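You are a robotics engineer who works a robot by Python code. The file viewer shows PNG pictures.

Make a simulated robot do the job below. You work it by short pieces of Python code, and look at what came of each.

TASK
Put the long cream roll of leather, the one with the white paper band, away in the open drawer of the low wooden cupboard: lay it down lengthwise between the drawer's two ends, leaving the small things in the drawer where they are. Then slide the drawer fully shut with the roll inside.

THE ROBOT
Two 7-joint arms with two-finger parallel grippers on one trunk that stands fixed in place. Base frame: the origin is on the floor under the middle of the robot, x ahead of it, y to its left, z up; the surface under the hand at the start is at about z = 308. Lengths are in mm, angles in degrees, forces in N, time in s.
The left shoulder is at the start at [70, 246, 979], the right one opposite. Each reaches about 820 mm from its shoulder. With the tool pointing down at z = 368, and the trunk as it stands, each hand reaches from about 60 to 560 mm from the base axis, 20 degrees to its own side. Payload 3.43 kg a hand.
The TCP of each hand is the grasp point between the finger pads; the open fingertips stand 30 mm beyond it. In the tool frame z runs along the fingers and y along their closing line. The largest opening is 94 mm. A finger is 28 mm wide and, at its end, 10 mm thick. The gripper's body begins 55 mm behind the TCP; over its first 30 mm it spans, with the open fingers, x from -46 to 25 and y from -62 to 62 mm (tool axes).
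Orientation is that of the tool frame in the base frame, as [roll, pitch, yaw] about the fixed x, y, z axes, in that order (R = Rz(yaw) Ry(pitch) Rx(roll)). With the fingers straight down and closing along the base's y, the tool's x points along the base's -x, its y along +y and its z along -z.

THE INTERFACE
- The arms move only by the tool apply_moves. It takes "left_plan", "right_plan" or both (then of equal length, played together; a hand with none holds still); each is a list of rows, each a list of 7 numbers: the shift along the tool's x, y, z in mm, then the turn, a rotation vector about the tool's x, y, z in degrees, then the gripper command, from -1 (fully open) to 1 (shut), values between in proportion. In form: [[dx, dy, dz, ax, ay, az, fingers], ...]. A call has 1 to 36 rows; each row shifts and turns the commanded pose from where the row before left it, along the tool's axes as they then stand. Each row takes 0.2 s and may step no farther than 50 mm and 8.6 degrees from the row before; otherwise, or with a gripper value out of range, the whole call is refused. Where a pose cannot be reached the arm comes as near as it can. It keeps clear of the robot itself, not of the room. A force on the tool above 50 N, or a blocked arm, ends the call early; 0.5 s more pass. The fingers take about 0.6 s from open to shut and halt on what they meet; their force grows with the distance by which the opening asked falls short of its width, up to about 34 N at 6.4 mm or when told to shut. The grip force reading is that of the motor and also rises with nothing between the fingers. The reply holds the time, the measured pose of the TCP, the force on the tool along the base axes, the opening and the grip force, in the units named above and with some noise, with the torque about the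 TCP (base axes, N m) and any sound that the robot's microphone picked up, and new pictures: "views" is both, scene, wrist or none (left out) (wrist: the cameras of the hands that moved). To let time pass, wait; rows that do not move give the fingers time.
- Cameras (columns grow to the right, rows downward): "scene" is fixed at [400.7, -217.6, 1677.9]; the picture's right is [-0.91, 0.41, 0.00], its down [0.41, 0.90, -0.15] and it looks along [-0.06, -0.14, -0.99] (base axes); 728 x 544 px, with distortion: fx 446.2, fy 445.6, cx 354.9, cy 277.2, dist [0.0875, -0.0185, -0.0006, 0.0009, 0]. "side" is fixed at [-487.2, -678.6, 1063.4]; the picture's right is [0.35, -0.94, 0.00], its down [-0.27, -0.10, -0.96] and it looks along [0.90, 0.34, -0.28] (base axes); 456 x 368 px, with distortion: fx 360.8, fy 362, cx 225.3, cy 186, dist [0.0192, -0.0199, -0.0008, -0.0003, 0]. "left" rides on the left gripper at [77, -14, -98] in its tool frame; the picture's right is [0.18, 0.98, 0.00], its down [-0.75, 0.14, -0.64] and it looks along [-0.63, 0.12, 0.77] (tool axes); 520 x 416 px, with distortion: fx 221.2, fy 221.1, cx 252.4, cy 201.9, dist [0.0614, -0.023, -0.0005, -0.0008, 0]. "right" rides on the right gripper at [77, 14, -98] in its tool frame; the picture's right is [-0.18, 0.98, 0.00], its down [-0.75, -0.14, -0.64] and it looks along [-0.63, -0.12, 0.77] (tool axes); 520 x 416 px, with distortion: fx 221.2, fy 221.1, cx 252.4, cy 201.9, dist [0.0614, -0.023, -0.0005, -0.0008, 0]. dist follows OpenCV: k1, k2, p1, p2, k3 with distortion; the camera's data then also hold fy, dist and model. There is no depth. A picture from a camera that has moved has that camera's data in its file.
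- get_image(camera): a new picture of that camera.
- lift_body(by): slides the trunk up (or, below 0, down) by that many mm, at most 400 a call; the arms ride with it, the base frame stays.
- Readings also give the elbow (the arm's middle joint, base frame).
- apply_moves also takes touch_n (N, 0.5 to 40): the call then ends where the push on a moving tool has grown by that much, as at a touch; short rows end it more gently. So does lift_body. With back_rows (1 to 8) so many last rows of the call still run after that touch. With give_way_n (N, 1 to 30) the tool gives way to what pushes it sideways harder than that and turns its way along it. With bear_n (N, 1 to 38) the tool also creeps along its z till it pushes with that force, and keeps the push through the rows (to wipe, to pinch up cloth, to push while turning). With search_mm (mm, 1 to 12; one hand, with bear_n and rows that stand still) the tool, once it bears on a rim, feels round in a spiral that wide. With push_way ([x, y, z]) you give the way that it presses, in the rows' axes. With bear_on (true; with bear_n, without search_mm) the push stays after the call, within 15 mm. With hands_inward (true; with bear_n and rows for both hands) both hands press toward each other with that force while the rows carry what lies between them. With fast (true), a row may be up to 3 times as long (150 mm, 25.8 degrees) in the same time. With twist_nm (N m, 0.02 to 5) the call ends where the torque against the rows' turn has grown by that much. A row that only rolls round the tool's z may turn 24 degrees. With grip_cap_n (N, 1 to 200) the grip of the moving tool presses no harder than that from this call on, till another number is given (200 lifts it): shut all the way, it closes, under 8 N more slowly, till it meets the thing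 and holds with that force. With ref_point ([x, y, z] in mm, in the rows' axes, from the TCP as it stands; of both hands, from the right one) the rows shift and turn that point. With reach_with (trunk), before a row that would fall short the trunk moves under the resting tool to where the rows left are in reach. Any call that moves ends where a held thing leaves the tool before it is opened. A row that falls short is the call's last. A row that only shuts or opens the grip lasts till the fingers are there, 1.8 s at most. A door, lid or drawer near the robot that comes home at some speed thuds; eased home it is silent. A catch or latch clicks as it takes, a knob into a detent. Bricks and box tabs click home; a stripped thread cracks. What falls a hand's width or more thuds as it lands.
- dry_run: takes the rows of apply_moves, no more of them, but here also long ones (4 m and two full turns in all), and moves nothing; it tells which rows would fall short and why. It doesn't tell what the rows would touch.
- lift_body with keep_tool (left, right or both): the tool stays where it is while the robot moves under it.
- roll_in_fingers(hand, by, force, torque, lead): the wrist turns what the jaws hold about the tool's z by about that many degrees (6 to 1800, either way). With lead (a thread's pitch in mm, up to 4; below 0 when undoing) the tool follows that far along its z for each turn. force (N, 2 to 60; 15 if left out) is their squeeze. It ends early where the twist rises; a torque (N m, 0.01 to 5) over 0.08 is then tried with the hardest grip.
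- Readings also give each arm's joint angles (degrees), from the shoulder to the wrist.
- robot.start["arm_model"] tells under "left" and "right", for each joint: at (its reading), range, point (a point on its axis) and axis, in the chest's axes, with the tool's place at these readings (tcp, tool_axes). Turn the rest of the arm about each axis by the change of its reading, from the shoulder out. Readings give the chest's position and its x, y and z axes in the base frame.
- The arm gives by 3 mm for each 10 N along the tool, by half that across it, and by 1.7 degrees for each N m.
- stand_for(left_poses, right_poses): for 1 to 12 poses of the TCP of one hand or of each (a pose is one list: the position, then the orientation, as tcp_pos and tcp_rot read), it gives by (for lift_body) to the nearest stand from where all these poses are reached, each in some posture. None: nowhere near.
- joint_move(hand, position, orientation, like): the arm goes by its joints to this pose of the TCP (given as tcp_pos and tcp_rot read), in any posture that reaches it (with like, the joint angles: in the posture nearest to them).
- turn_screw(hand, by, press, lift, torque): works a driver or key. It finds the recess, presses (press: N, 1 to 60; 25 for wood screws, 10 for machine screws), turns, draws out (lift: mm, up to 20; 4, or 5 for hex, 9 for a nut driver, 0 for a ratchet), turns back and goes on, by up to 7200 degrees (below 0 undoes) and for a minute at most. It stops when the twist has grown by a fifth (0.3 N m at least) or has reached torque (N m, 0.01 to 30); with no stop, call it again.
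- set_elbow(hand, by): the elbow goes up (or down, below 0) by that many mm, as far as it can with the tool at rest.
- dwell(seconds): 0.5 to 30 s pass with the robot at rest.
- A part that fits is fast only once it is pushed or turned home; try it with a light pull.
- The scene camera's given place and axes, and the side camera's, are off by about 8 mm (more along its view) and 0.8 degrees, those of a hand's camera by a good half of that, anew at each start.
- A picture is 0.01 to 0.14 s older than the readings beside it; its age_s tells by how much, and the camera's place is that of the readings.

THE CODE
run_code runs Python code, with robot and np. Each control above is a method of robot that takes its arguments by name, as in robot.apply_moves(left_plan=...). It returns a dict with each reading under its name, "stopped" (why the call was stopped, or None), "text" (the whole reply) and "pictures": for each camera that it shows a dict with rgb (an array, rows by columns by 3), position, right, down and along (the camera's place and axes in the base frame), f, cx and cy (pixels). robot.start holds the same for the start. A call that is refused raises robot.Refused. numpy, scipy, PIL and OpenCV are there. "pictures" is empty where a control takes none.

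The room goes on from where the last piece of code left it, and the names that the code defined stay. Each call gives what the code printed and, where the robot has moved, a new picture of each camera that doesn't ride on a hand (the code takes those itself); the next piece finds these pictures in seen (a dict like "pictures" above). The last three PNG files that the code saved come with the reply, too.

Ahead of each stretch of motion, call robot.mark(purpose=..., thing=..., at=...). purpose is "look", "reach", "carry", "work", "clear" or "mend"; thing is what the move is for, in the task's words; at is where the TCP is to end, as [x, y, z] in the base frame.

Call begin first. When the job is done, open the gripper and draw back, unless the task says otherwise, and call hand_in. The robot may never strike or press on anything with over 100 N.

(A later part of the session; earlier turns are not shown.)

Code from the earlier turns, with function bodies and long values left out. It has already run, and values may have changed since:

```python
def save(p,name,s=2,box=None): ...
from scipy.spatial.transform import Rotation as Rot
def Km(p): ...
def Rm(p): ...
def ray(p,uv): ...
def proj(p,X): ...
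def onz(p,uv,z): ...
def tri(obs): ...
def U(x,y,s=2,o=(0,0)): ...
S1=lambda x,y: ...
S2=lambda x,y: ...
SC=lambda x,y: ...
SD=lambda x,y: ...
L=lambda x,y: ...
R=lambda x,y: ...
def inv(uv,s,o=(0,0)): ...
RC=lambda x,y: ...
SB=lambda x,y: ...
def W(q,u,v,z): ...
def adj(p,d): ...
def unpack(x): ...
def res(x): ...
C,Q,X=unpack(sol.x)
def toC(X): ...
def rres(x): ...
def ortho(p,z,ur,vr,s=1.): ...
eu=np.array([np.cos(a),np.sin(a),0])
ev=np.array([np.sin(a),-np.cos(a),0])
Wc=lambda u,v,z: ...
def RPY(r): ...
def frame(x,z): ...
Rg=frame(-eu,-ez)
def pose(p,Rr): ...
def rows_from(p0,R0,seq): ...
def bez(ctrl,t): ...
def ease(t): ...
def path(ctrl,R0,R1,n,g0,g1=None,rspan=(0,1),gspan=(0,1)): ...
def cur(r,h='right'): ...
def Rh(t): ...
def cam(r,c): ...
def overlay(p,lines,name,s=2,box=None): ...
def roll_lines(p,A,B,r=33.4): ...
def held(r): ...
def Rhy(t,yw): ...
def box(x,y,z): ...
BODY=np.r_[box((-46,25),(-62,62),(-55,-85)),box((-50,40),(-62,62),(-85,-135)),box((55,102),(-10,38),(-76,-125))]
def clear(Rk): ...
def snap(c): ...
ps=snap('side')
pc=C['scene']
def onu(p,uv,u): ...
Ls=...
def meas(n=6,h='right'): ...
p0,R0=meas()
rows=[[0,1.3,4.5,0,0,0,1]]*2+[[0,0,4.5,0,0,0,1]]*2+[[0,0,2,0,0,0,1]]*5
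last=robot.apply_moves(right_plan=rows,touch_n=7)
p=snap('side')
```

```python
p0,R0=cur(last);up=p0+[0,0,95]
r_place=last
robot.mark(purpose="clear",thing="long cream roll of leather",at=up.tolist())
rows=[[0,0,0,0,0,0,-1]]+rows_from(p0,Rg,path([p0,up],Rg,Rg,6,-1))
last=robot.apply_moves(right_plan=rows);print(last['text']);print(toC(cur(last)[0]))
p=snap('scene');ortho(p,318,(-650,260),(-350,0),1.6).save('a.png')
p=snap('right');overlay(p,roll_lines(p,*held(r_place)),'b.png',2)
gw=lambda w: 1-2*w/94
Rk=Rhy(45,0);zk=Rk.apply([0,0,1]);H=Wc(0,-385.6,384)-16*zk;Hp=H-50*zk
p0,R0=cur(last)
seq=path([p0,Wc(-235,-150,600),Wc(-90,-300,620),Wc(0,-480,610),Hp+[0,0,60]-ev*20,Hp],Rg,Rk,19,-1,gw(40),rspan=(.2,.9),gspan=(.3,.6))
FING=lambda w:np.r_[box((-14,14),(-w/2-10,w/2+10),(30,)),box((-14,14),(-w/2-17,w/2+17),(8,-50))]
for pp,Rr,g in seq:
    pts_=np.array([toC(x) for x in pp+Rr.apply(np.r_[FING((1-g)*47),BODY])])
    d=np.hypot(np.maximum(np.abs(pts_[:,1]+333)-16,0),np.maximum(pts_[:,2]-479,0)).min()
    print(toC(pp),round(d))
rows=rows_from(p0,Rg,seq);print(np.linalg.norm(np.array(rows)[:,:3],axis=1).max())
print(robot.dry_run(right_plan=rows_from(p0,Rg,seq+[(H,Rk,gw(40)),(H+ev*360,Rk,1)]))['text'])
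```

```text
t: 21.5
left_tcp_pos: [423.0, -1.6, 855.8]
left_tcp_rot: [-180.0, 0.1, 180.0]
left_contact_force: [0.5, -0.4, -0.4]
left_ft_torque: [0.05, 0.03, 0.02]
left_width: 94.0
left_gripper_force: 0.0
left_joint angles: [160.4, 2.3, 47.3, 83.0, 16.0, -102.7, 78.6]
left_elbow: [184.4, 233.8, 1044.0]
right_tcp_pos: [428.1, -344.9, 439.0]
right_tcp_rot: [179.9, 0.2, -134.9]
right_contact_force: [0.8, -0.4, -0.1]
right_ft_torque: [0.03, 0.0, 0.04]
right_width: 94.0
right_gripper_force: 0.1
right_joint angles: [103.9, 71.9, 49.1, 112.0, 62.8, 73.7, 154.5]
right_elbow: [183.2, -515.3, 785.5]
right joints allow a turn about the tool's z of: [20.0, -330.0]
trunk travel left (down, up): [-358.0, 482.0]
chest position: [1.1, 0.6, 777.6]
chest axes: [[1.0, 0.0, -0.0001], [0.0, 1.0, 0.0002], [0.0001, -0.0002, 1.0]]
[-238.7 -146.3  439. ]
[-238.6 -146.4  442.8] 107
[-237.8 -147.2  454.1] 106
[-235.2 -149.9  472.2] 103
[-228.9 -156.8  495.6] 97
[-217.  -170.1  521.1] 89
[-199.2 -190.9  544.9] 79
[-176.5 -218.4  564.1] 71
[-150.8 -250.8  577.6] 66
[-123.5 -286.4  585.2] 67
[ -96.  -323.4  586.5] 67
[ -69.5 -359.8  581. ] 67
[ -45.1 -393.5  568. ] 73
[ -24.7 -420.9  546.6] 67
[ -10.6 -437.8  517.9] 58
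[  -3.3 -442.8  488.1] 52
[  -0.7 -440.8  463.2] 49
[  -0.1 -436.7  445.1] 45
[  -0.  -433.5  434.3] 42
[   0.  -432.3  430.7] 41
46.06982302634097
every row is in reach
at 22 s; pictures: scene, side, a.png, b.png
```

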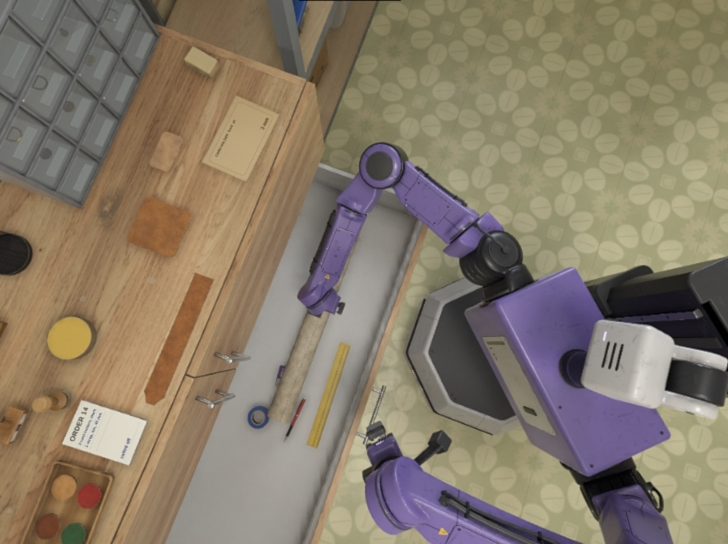

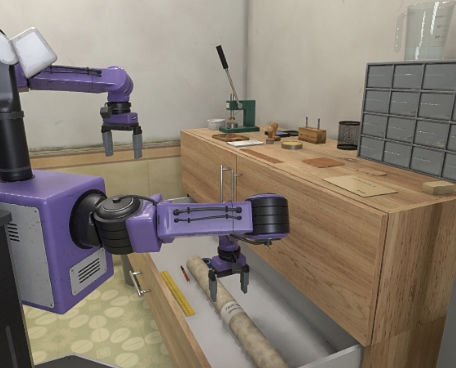

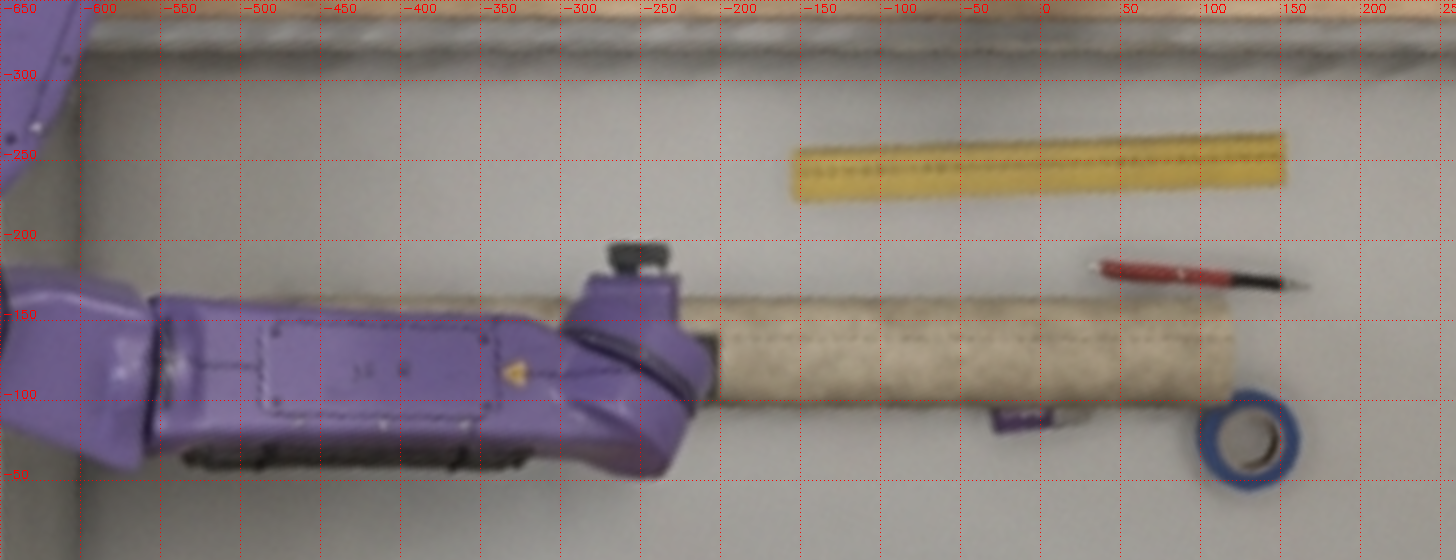

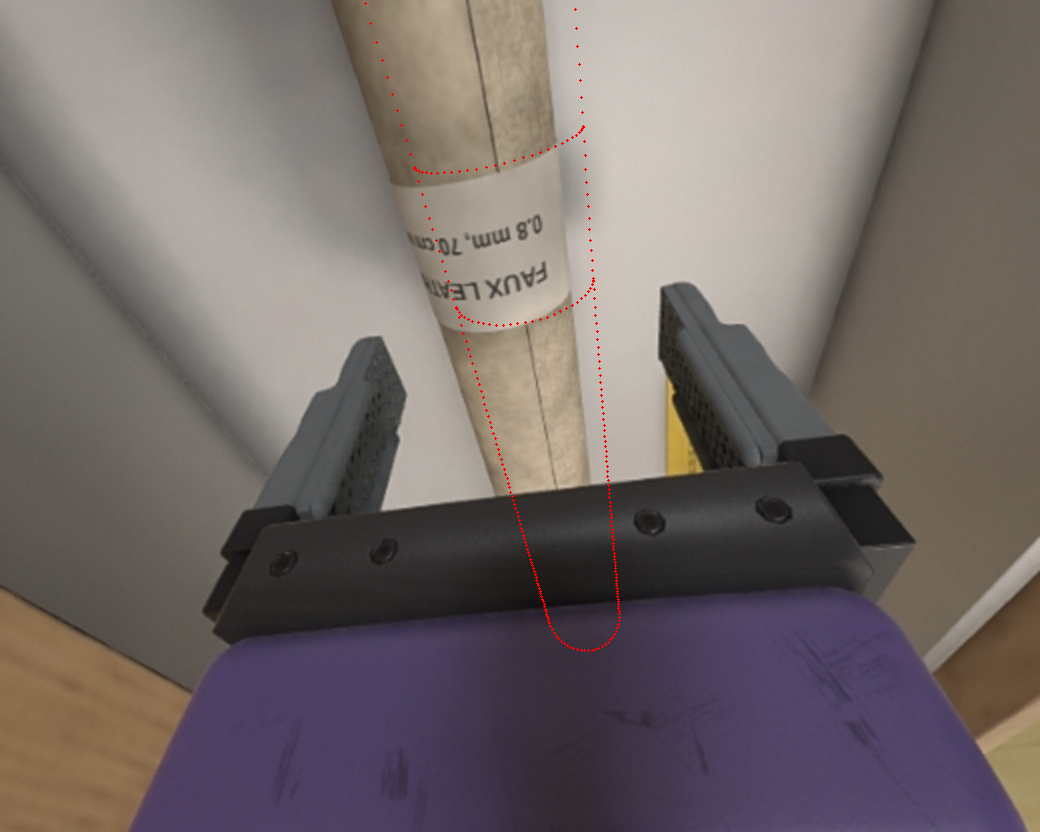

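```python
robot.mark(purpose="reach",thing="drawer handle",at=H.tolist())
last=robot.apply_moves(right_plan=rows);print(last['text']);print(toC(cur(last)[0]),toC(last['right_elbow']))
def handle_lines(dv=0): return [np.linspace(Wc(-82,-385.6+dv,384),Wc(82,-385.6+dv,384),30),np.linspace(Wc(-640,-348+dv,478),Wc(640,-348+dv,478),200)]
p=snap('scene');ortho(p,318,(-650,260),(-450,0),1.6).save('a.png')
ph=snap('right');overlay(ph,handle_lines(),'b.png',2.5)
p=snap('side');overlay(p,handle_lines(),'c.png',6,(60,200,240,340))
```

```text
t: 26.7
left_tcp_pos: [423.0, -1.5, 855.8]
left_tcp_rot: [-180.0, 0.1, 180.0]
left_contact_force: [-0.5, -0.5, 0.0]
left_ft_torque: [-0.03, 0.03, 0.0]
left_width: 94.0
left_gripper_force: 0.1
left_joint angles: [160.4, 2.3, 47.3, 82.9, 16.1, -102.8, 78.6]
left_elbow: [184.4, 233.8, 1044.0]
right_tcp_pos: [395.0, 23.5, 431.6]
right_tcp_rot: [-135.0, -0.1, -135.0]
right_contact_force: [0.3, -0.3, 0.3]
right_ft_torque: [0.01, -0.01, 0.01]
right_width: 39.8
right_gripper_force: 0.0
right_joint angles: [68.1, -3.5, 72.3, 90.9, -18.6, 148.2, 173.6]
right_elbow: [336.9, -197.5, 662.7]
right joints allow a turn about the tool's z of: [20.0, -260.0]
trunk travel left (down, up): [-358.0, 482.0]
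chest position: [1.1, 0.8, 777.4]
chest axes: [[1.0, 0.0, -0.0001], [0.0, 1.0, 0.0], [0.0001, 0.0, 1.0]]
[  -0.6 -429.3  431.6] [-198.3 -314.8  662.7]
at 27 s; pictures: scene, side, a.png, b.png, c.png
```

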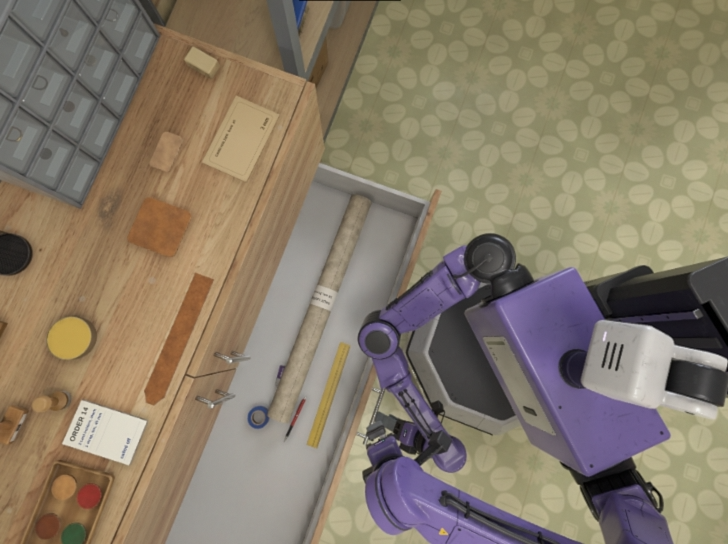

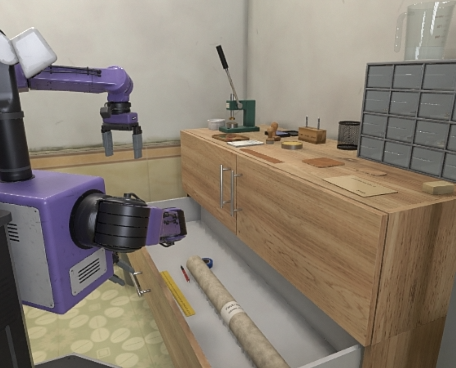

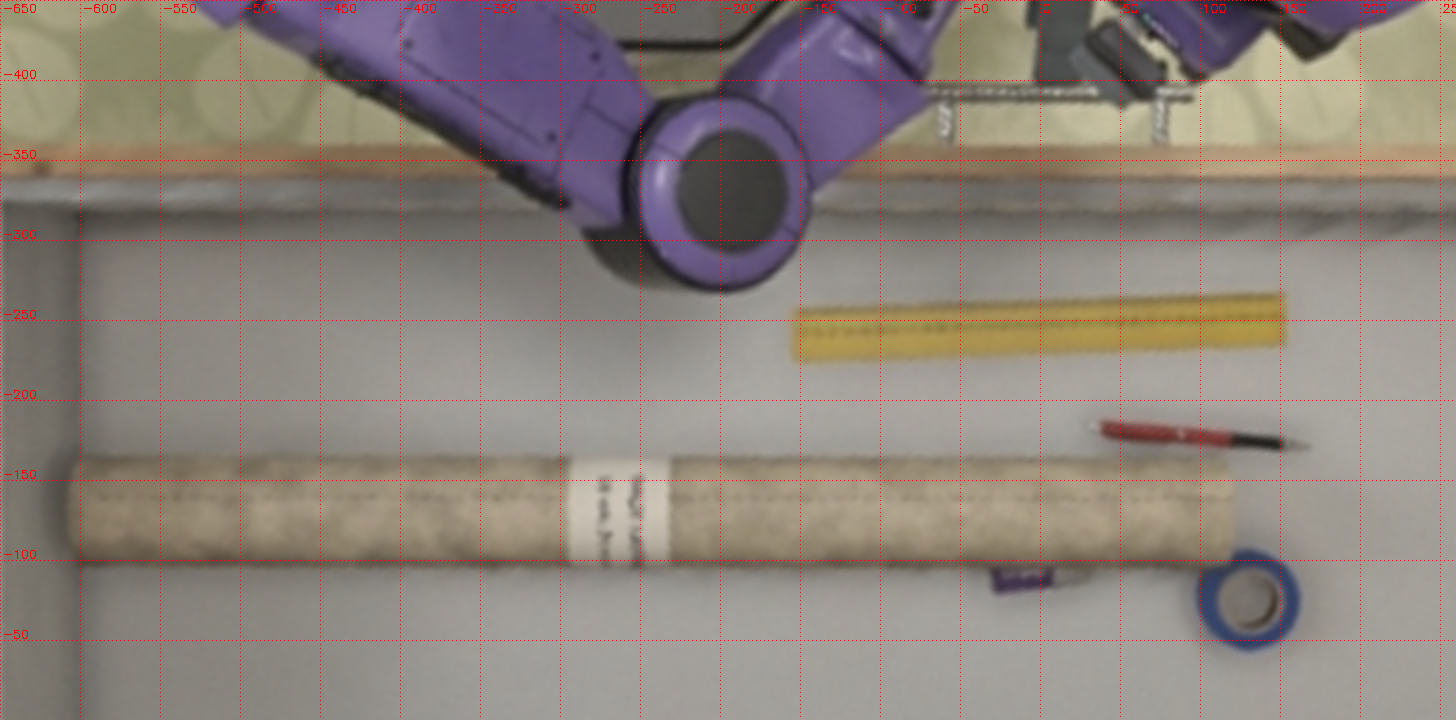

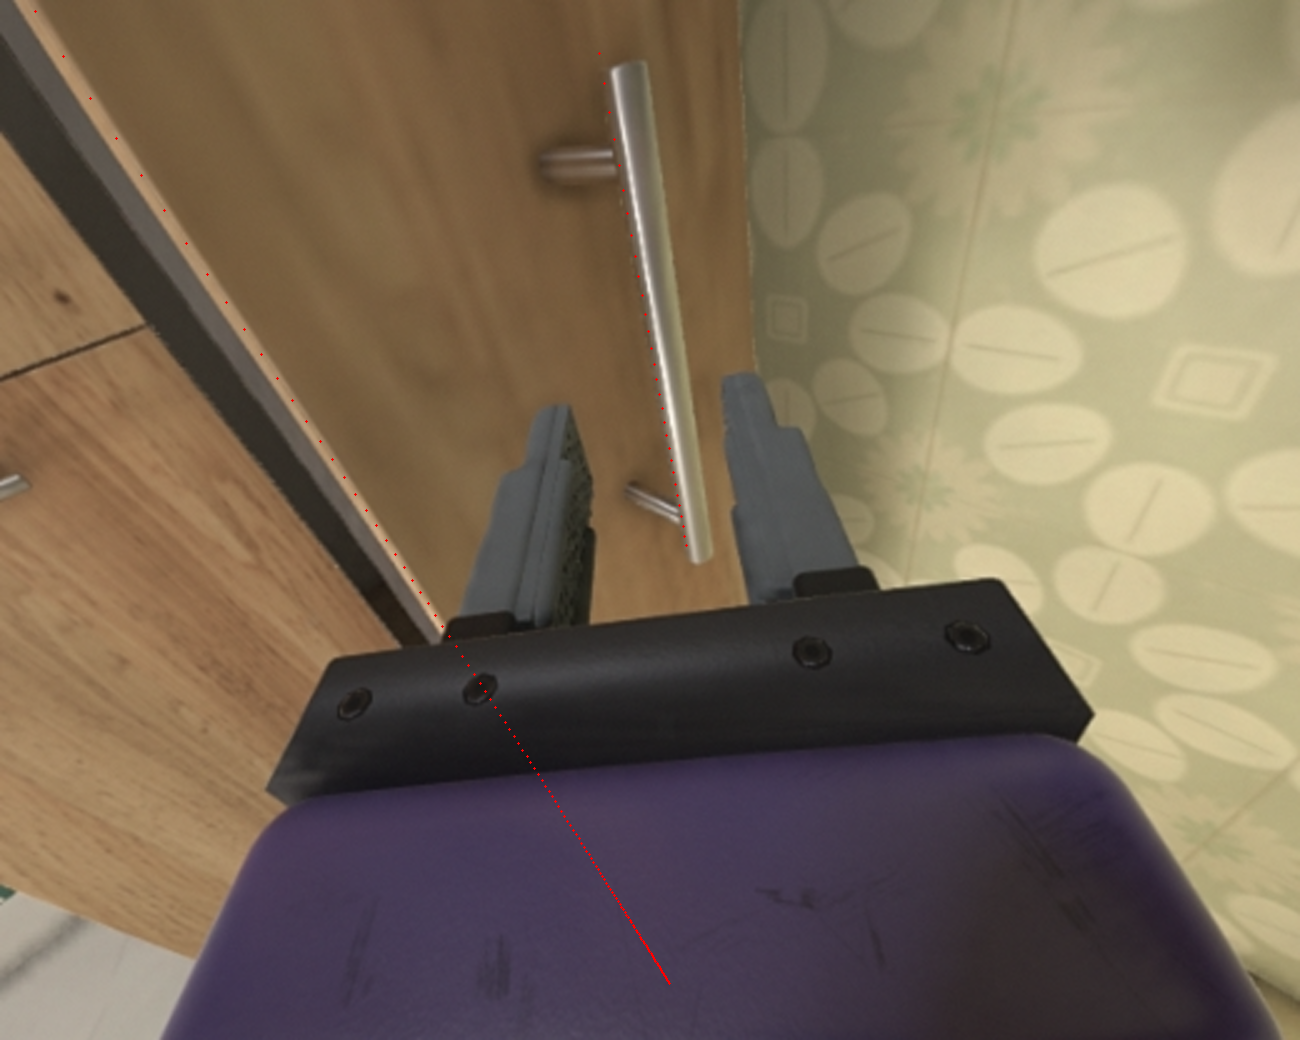

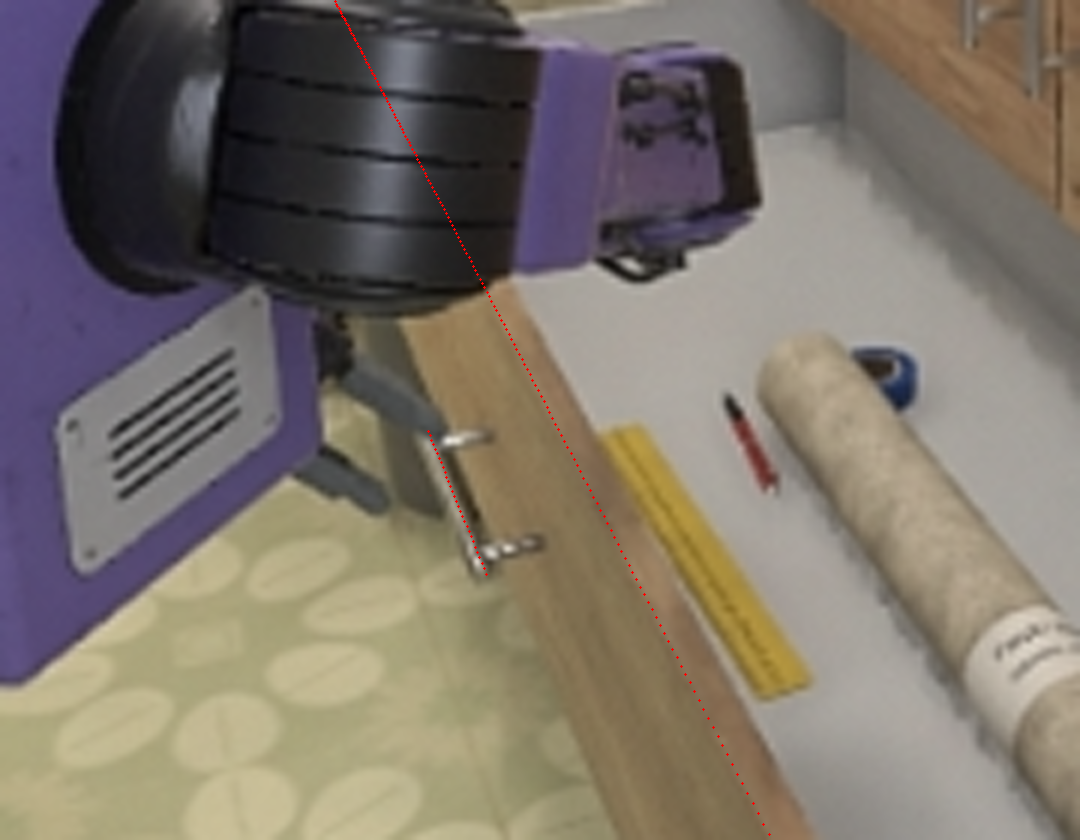

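```python
HC=lambda x,y:(ph,U(x,y,2.5))
ps=snap('side');S6=lambda x,y:(ps,U(x,y,6,(60,200)))
pn,Rn=cur(last)
for nm,obs in (('A',[HC(629,69),(C['scene'],S1(1136,424)[1]),S6(482,568)]),('B',[HC(701,556),(C['scene'],S1(1059,657)[1]),S6(424,430)]),
   ('postA_base',[HC(546,164),S6(540,543)]),('postB_base',[HC(631,490),S6(490,436)])):
    Xh,e=tri(obs);print(nm,toC(Xh),e,Rn.inv().apply(Xh-pn))
for z in (376,380,384,388):
    a_,b_=onz(*HC(629,69),z),onz(*HC(701,556),z)
    print(z,toC(a_),toC(b_),np.linalg.norm(a_-b_),Rn.inv().apply((a_+b_)/2-pn),toC(onz(*HC(546,164),z)),toC(onz(*HC(631,490),z)),np.linalg.norm(onz(*HC(546,164),z)-onz(*HC(631,490),z)))
print(Rn.inv().apply(robot.get_image(camera='right')['pictures']['right']['position']-pn))
```

```text
A [ -79.1 -387.3  381.9] [array([-6.6, -1.3]), array([0.3, 1.3]), array([0. , 1.1])] [78.2  5.3 65.1]
B [  84.9 -388.6  382.5] [array([-2.6, -2.1]), array([0.3, 1. ]), array([-0.3,  0.3])] [-85.7   6.   63.2]
postA_base [ -60.  -350.9  381.1] [array([ 0.6, -0.5]), array([ 0.1, -0.2])] [ 59.1 -19.8  91.4]
postB_base [  68.8 -351.1  379.7] [array([ 0.3, -0.3]), array([ 0. , -0.2])] [-69.7 -18.5  91.8]
376 [ -77.6 -386.6  376. ] [  95.7 -385.2  376. ] 173.30400947757636 [-9.9  8.6 70. ] [ -58.7 -343.   376. ] [  74.3 -345.4  376. ] 133.03149433423513
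380 [ -77.8 -390.7  380. ] [  89.9 -389.3  380. ] 167.66180090124075 [-6.8  8.7 64.3] [ -59.5 -348.5  380. ] [  69.2 -350.8  380. ] 128.70042640038864
384 [ -78.  -394.8  384. ] [  84.  -393.5  384. ] 162.01959232490518 [-3.8  8.8 58.5] [ -60.3 -354.1  384. ] [  64.  -356.3  384. ] 124.36935846654211
388 [ -78.2 -398.9  388. ] [  78.1 -397.7  388. ] 156.3773837485696 [-0.7  8.9 52.8] [ -61.2 -359.6  388. ] [  58.8 -361.7  388. ] 120.03829053269567
[ 76.9  15.4 -99.8]
at 27 s; pictures: none, as the robot has not moved
```

```python
p0,R0=cur(last)
H=p0+Rk.apply([0,8,49])
robot.mark(purpose="reach",thing="drawer handle",at=H.tolist())
seq=path([p0,p0+Rk.apply([0,8,15]),H],Rk,Rk,5,gw(40),gw(32))
rows=rows_from(p0,Rk,seq)+[[0,0,0,0,0,0,1]]
tx=robot.dry_run(right_plan=rows+[[*Rk.inv().apply(ev*362),0,0,0,1]])['text'];print(tx)
if tx.startswith('every'):
    last=robot.apply_moves(right_plan=rows);print(last['text']);print(toC(cur(last)[0]),toC(last['right_elbow']))
    save(snap('right'),'b.png',2)
```

```text
every row is in reach
t: 28.6
left_tcp_pos: [423.0, -1.6, 855.8]
left_tcp_rot: [-180.0, 0.1, 180.0]
left_contact_force: [-0.3, 0.3, 0.4]
left_ft_torque: [0.01, -0.01, 0.02]
left_width: 94.0
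left_gripper_force: 0.1
left_joint angles: [160.4, 2.3, 47.3, 82.9, 16.1, -102.9, 78.6]
left_elbow: [185.6, 237.5, 1045.6]
right_tcp_pos: [414.9, 4.2, 393.0]
right_tcp_rot: [-134.8, 0.1, -134.8]
right_contact_force: [4.0, -2.6, 4.0]
right_ft_torque: [0.0, 0.02, -0.02]
right_width: 11.8
right_gripper_force: 34.2
right_joint angles: [59.1, 1.1, 76.0, 87.2, -27.0, 142.7, 171.0]
right_elbow: [313.1, -220.3, 622.6]
right joints allow a turn about the tool's z of: [30.0, -360.0]
trunk travel left (down, up): [-358.0, 482.0]
chest position: [-0.3, -0.1, 778.0]
chest axes: [[1.0, -0.0003, -0.0001], [0.0003, 1.0, 0.0], [0.0001, 0.0, 1.0]]
[  -0.3 -401.6  393. ] [-231.3 -315.7  622.6]
at 29 s; pictures: scene, side, b.png
```

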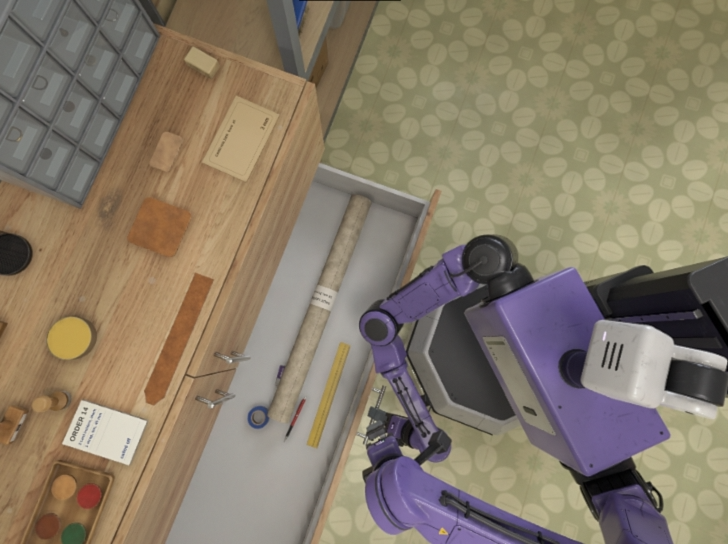

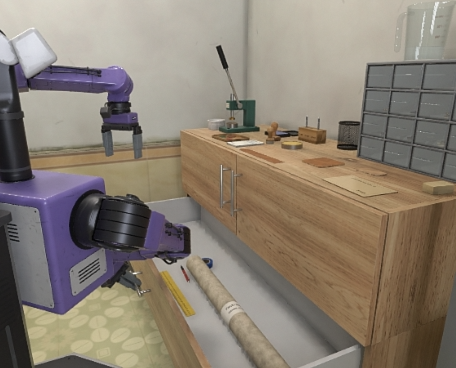

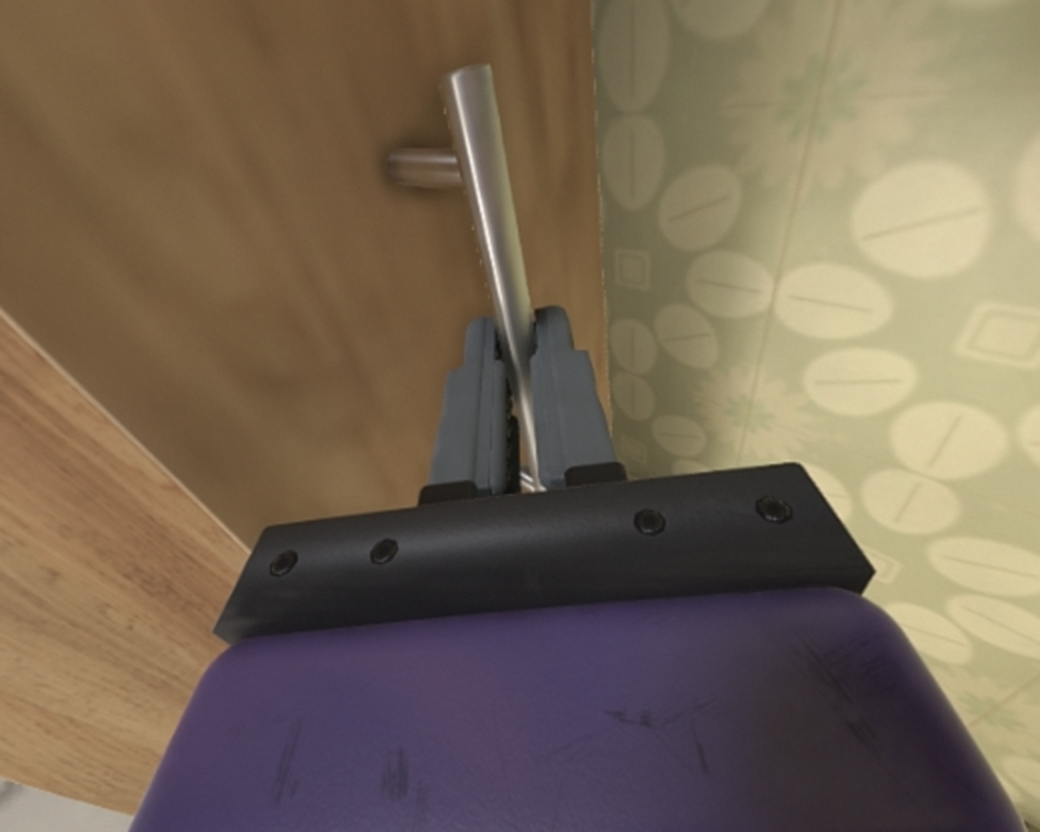

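```python
M=robot.start['arm_model']['right']
def fk(q,ch=np.array([0,0,778.])):
    Rt=np.eye(3);t=np.zeros(3);pts_=[];axs=[]
    for i in range(7):
        pt=Rt@np.array(M['point'][i])+t;ax=Rt@np.array(M['axis'][i]);pts_.append(pt+ch);axs.append(ax)
        Ri=Rot.from_rotvec(ax*np.radians(q[i]-M['at'][i])).as_matrix();Rt=Ri@Rt;t=Ri@(t-pt)+pt
    return Rt@np.array(M['tcp'])+t+ch,Rt@np.array(M['tool_axes']).T,np.array(pts_),np.array(axs)
def jac(q):
    p,Rr,ps_,ax=fk(q);return np.r_[np.cross(ax,p-ps_).T/1000,ax.T]
def sim(q,d,n=60):
    q=np.array(q,float);out=[]
    for i in range(n):
        q=q+np.degrees(np.linalg.pinv(jac(q))@np.r_[d/n/1000,0,0,0]);out.append(q.copy())
    return out
qa=[68.1,-3.5,72.3,90.9,-18.6,148.2,173.6];qb=last['right_joint angles']
print(fk(qb)[0],fk(qb)[2][3])
o=sim(qa,fk(qb)[0]-fk(qa)[0])[-1];print('min-norm',o,toC(fk(o)[2][3]),'real',qb)
for q in sim(qb,ev*350)[5::6]: print(q,toC(fk(q)[2][3]))
n=np.linalg.svd(jac(qb))[2][-1];print(np.round(n,2).tolist(),fk(np.array(qb)+n*10)[2][3]-fk(qb)[2][3])
qs=[[125.1,64.0,57.2,72.5,66.0,114.9,101.4],[111.3,76.4,51.8,116.4,61.7,85.6,149.0],[92.7,65.1,49.3,103.8,64.1,61.5,159.8]]
for q1,q2 in zip(qs,qs[1:]):
    o=sim(q1,fk(q2)[0]-fk(q1)[0])[-1];print(o,q2,fk(o)[2][3],fk(q2)[2][3])
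```

```text
[414.    3.9 393.1] [ 315.1 -222.8  623. ]
min-norm [ 62.    0.2  73.2  87.1 -20.7 140.  175.5] [-224.2 -310.5  634.7] real [59.1, 1.1, 76.0, 87.2, -27.0, 142.7, 171.0]
[ 59.    5.8  78.2  88.3 -26.5 138.6 170.3] [-247.8 -295.   622.9]
[ 58.6  10.1  80.7  88.7 -25.6 134.1 169.6] [-263.8 -280.4  622.9]
[ 58.1  14.   83.3  88.3 -24.5 129.2 168.8] [-279.  -268.6  623.1]
[ 57.6  17.2  85.9  87.2 -23.  124.1 168. ] [-292.7 -259.3  623.6]
[ 57.1  19.9  88.6  85.3 -21.2 118.8 167.2] [-304.3 -252.1  624.3]
[ 56.7  22.   91.3  82.6 -19.2 113.3 166.3] [-313.4 -246.8  625.3]
[ 56.4  23.4  94.   79.2 -17.  107.7 165.3] [-319.7 -243.2  626.4]
[ 56.3  24.2  96.5  74.9 -14.7 102.  164.2] [-322.9 -240.9  627.7]
[ 56.4  24.2  99.   69.5 -12.2  96.1 162.9] [-322.6 -240.1  629.2]
[ 56.7  23.5 101.4  63.   -9.7  89.9 161.5] [-318.2 -240.9  630.9]
[0.33, -0.08, -0.32, -0.0, 0.67, -0.29, 0.5] [ 7.4  3.7 13. ]
[109.2  77.1  54.3 116.8  61.   86.4 148.6] [111.3, 76.4, 51.8, 116.4, 61.7, 85.6, 149.0] [ 158.8 -523.   790.8] [ 161.2 -522.1  794.1]
[ 92.3  65.3  49.8 103.9  63.8  61.7 159.8] [92.7, 65.1, 49.3, 103.8, 64.1, 61.5, 159.8] [ 212.3 -499.6  764.7] [ 213.  -499.3  765.5]
at 29 s; pictures: none, as the robot has not moved
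```

```python
p0,R0=cur(last);Hg=p0.copy()
robot.mark(purpose="work",thing="drawer",at=(Hg+ev*349).tolist())
rows=rows_from(p0,Rk,path([p0,p0+ev*75+[0,0,.8]],Rk,Rk,18,1))
last=robot.apply_moves(right_plan=rows);print(last['text']);print(toC(cur(last)[0]),toC(last['right_elbow']))
p=snap('scene');ortho(p,318,(-650,260),(-400,80),1.6).save('a.png')
save(snap('side'),'c.png',5,(100,200,380,368))
```

```text
t: 32.5
left_tcp_pos: [423.9, -1.4, 855.1]
left_tcp_rot: [-180.0, 0.1, 180.0]
left_contact_force: [-0.1, 1.1, -0.6]
left_ft_torque: [0.0, 0.01, -0.01]
left_width: 94.0
left_gripper_force: 0.1
left_joint angles: [160.4, 2.3, 47.2, 82.9, 16.1, -102.7, 78.6]
left_elbow: [184.9, 236.7, 1046.7]
right_tcp_pos: [460.7, -43.7, 392.8]
right_tcp_rot: [-135.8, 0.0, -134.9]
right_contact_force: [-14.6, 8.8, 0.0]
right_ft_torque: [0.33, 0.1, -0.1]
right_width: 11.7
right_gripper_force: 34.0
right_joint angles: [54.0, 10.6, 85.8, 88.8, -32.1, 136.2, 164.4]
right_elbow: [303.2, -269.4, 604.8]
right joints allow a turn about the tool's z of: [30.0, -360.0]
trunk travel left (down, up): [-358.0, 482.0]
chest position: [-0.0, -0.8, 777.9]
chest axes: [[1.0, -0.0001, 0.0006], [0.0001, 1.0, -0.0004], [-0.0006, 0.0004, 1.0]]
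[  -2.  -335.4  392.8] [-273.1 -288.1  604.8]
at 33 s; pictures: scene, side, a.png, c.png
```

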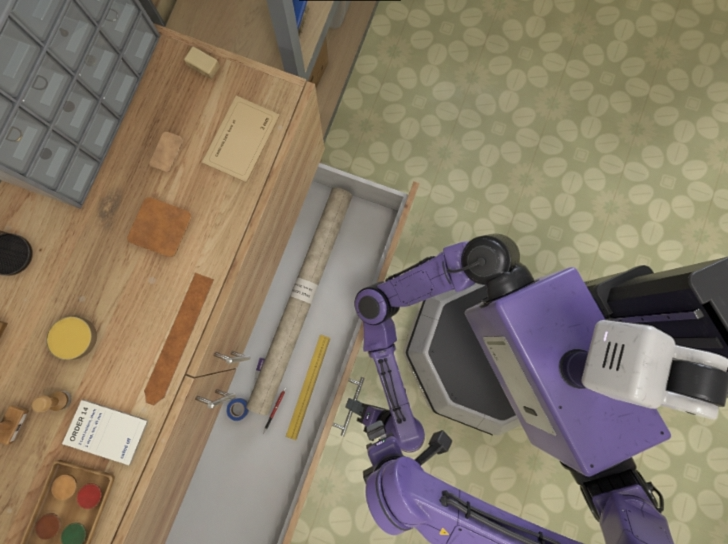

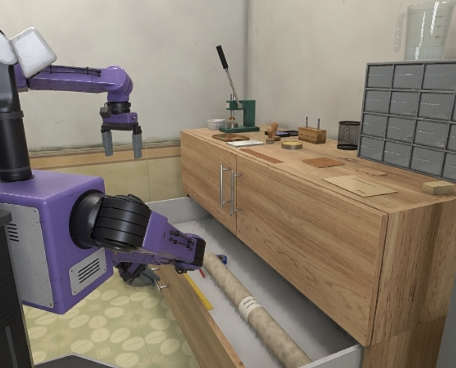

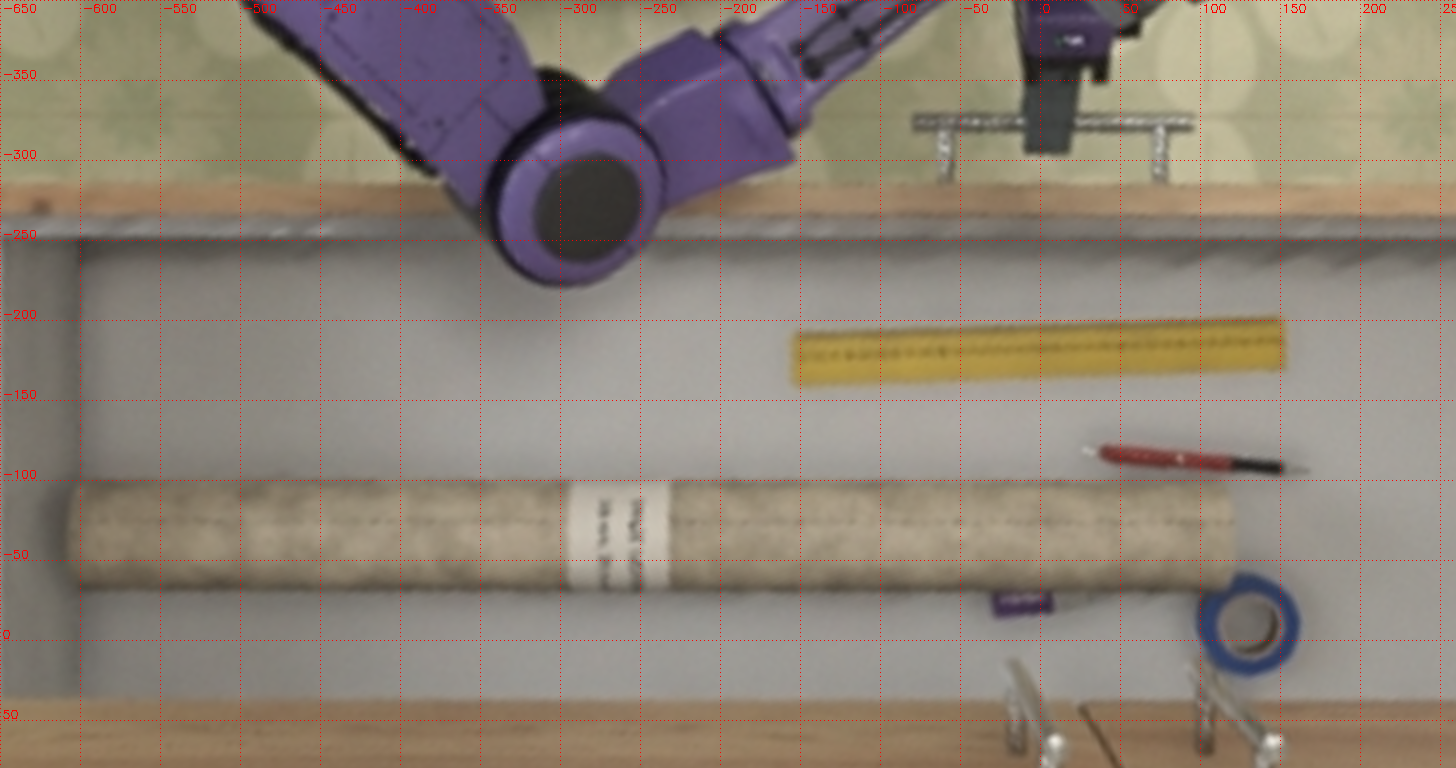

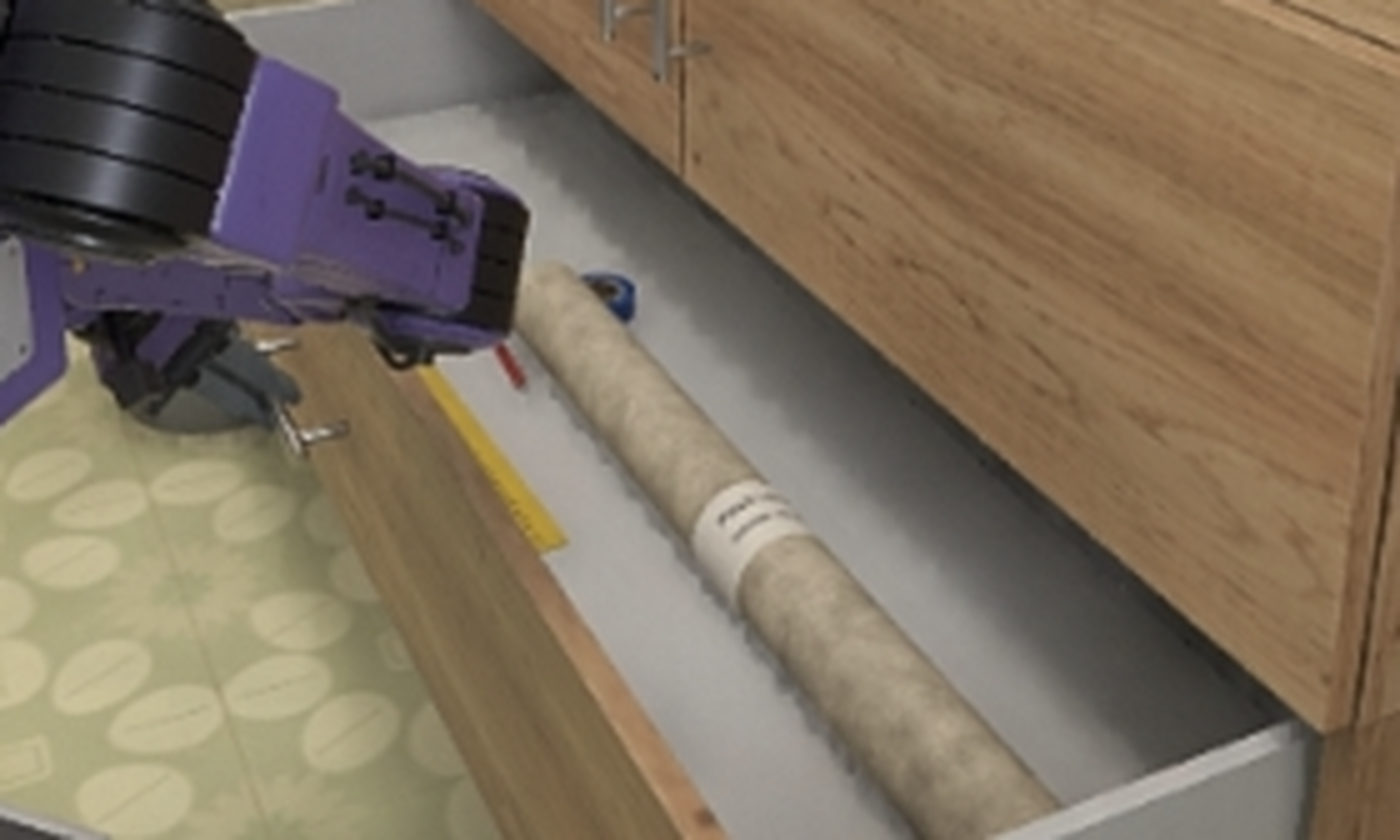

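```python
p0,R0=cur(last)
rows=rows_from(p0,Rk,path([p0,p0+ev*268-eu*1.0],Rk,Rk,36,1))
tx=robot.dry_run(right_plan=rows)['text'];print(tx)
if tx.startswith('every'):
    last=robot.apply_moves(right_plan=rows);print(last['text']);print(toC(cur(last)[0]),toC(last['right_elbow']))
    save(snap('right'),'b.png',2);save(snap('side'),'c.png',3)
```

```text
every row is in reach
t: 40.2
left_tcp_pos: [423.7, -1.5, 855.3]
left_tcp_rot: [-180.0, 0.1, 180.0]
left_contact_force: [0.6, -0.3, -0.3]
left_ft_torque: [0.02, -0.01, -0.03]
left_width: 94.0
left_gripper_force: 0.1
left_joint angles: [160.4, 2.3, 47.2, 82.9, 16.1, -102.7, 78.6]
left_elbow: [184.9, 236.7, 1046.7]
right_tcp_pos: [651.5, -233.8, 392.2]
right_tcp_rot: [-135.8, -0.1, -135.2]
right_contact_force: [-16.8, 5.3, 0.7]
right_ft_torque: [0.13, 0.19, -0.22]
right_width: 11.7
right_gripper_force: 34.1
right_joint angles: [51.7, 21.9, 109.5, 64.6, -16.7, 93.7, 156.8]
right_elbow: [293.0, -330.7, 613.3]
right joints allow a turn about the tool's z of: [30.0, -360.0]
trunk travel left (down, up): [-358.0, 482.0]
chest position: [-0.3, -0.9, 778.0]
chest axes: [[1.0, 0.0, 0.001], [0.0, 1.0, -0.0003], [-0.001, 0.0003, 1.0]]
[ -2.4 -66.  392.2] [-323.8 -252.1  613.3]
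at 40 s; pictures: scene, side, b.png, c.png
```

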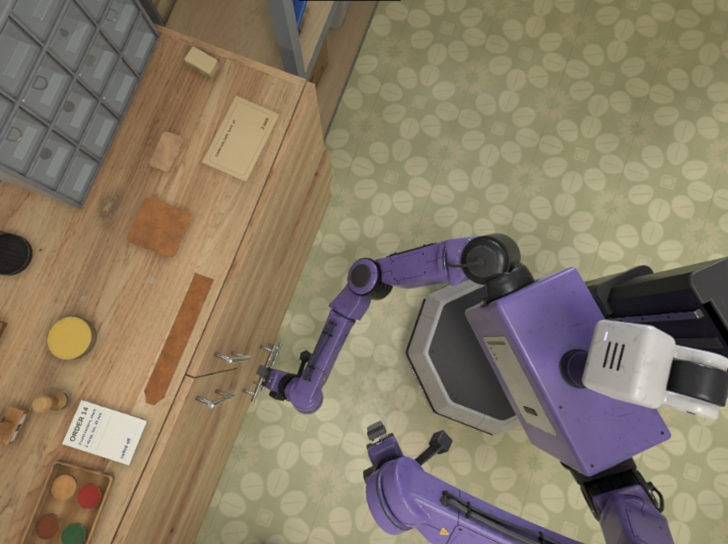

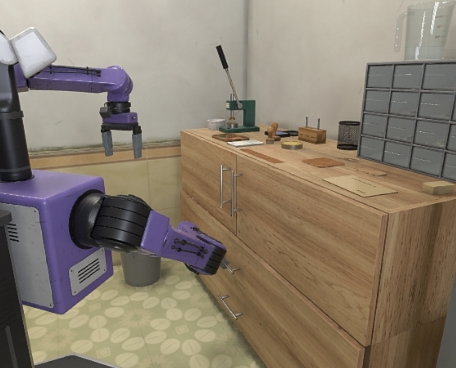

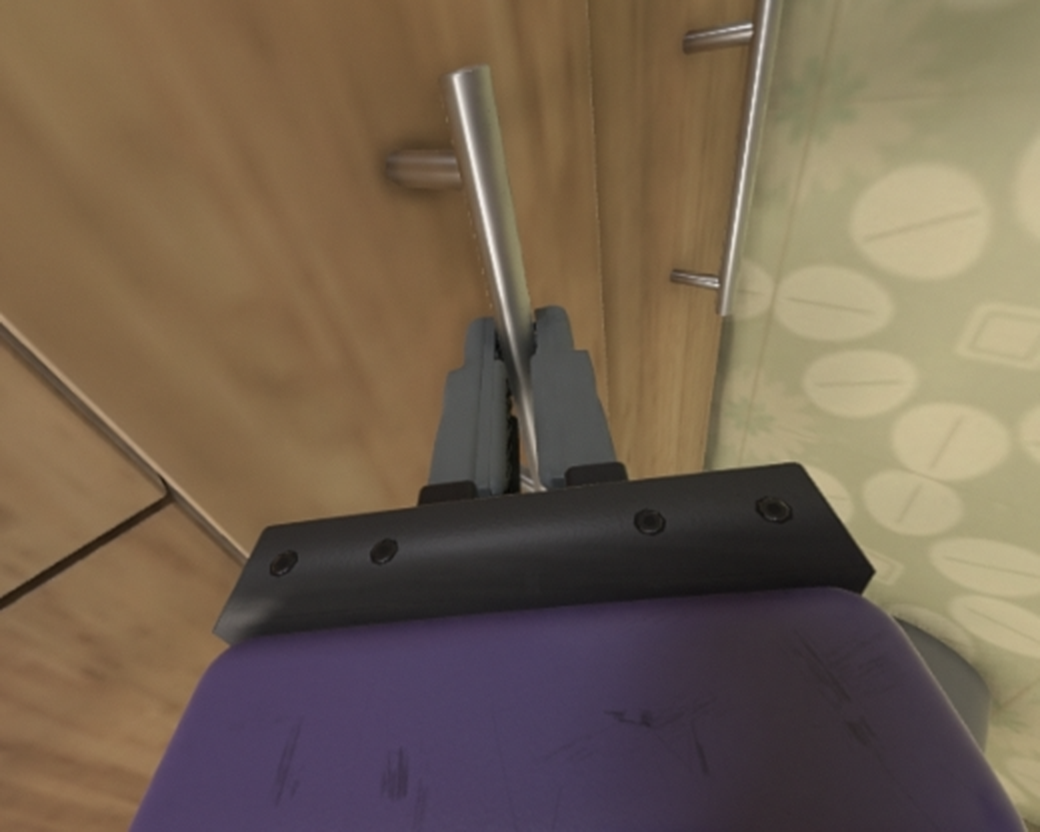

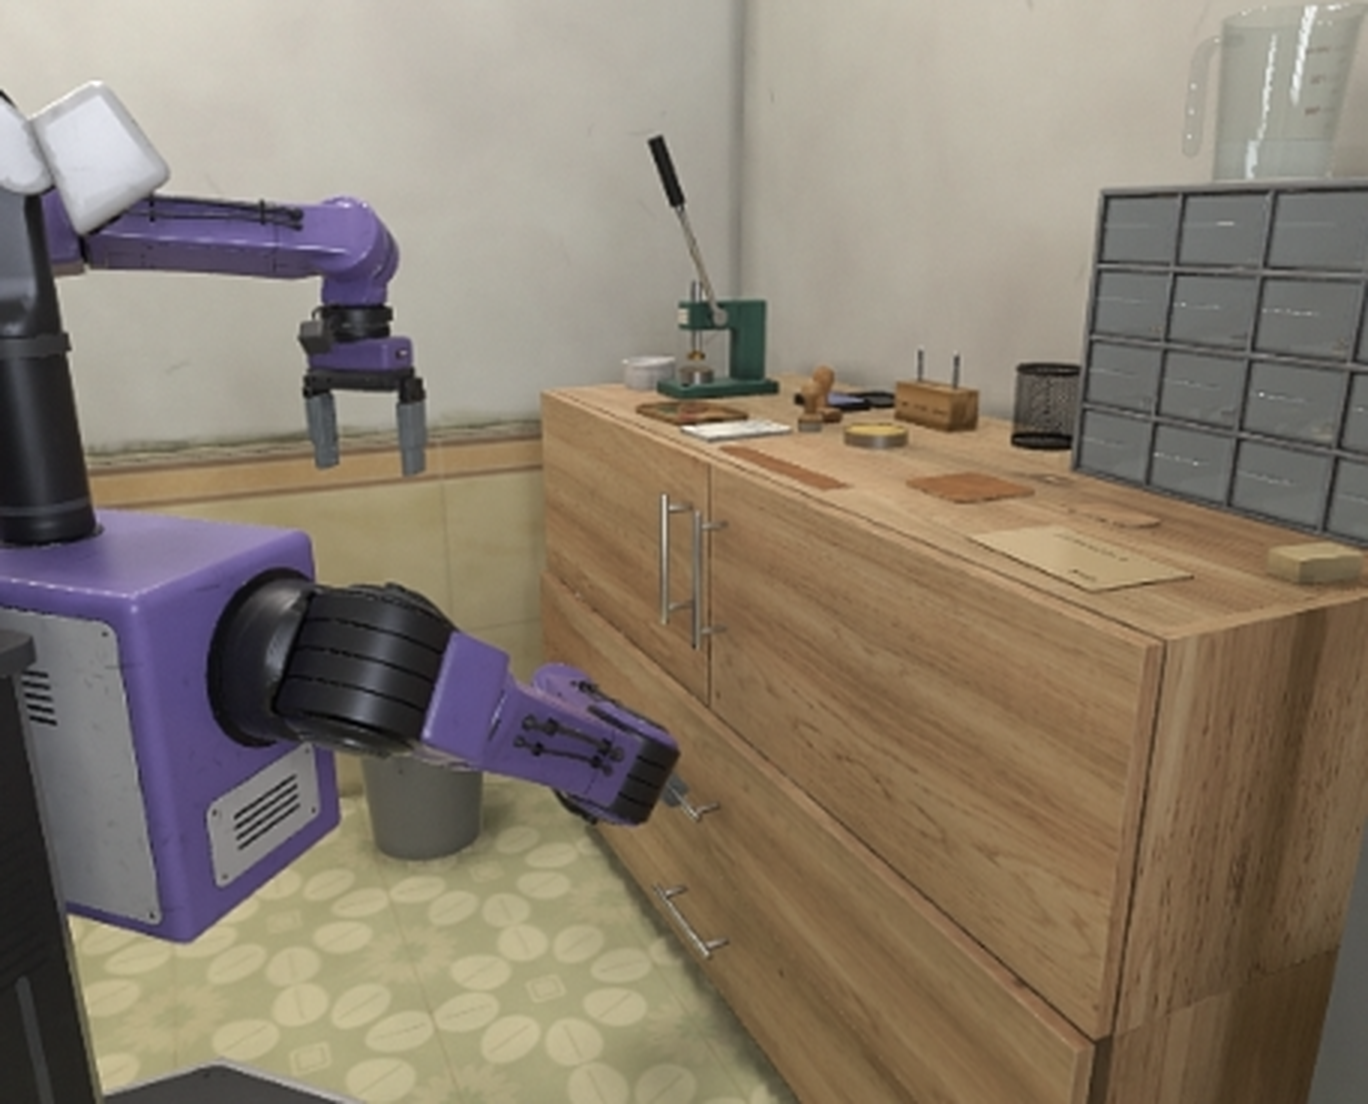

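```python
rows=[[*map(float,Rk.inv().apply(ev*s-eu*0.04*s)),0,0,0,1] for s in [1,2]+[2.5]*9]
last=robot.apply_moves(right_plan=rows,touch_n=11);print(last['text']);print(toC(cur(last)[0]),(cur(last)[0]-Hg)@ev)
save(snap('right'),'b.png',2);save(snap('side'),'c.png',6,(260,220,456,368))
```

```text
t: 42.7
left_tcp_pos: [423.8, -1.3, 855.2]
left_tcp_rot: [-180.0, 0.1, 180.0]
left_contact_force: [0.2, 0.0, -0.7]
left_ft_torque: [0.01, -0.02, -0.01]
left_width: 94.0
left_gripper_force: 0.0
left_joint angles: [160.4, 2.3, 47.2, 82.9, 16.1, -102.7, 78.6]
left_elbow: [184.9, 235.3, 1046.1]
right_tcp_pos: [662.3, -243.9, 393.0]
right_tcp_rot: [-135.9, 0.0, -135.2]
right_contact_force: [-3.6, 1.7, -0.3]
right_ft_torque: [0.05, 0.13, -0.01]
right_width: 11.7
right_gripper_force: 34.0
right_joint angles: [52.3, 21.6, 110.4, 61.9, -15.3, 90.9, 156.3]
right_elbow: [296.9, -324.3, 613.4]
right joints allow a turn about the tool's z of: [30.0, -360.0]
trunk travel left (down, up): [-358.0, 482.0]
chest position: [0.5, -1.0, 778.1]
chest axes: [[1.0, -0.0003, 0.0002], [0.0003, 1.0, -0.0001], [-0.0002, 0.0001, 1.0]]
heard: click
stopped in row 10 (right hand): the force on the tool changed by as much as was asked; the commanded pose now lies on the row's line, as far along as the tool got
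[ -2.  -51.2 393. ] 350.36746251072367
at 43 s; pictures: scene, side, b.png, c.png
```

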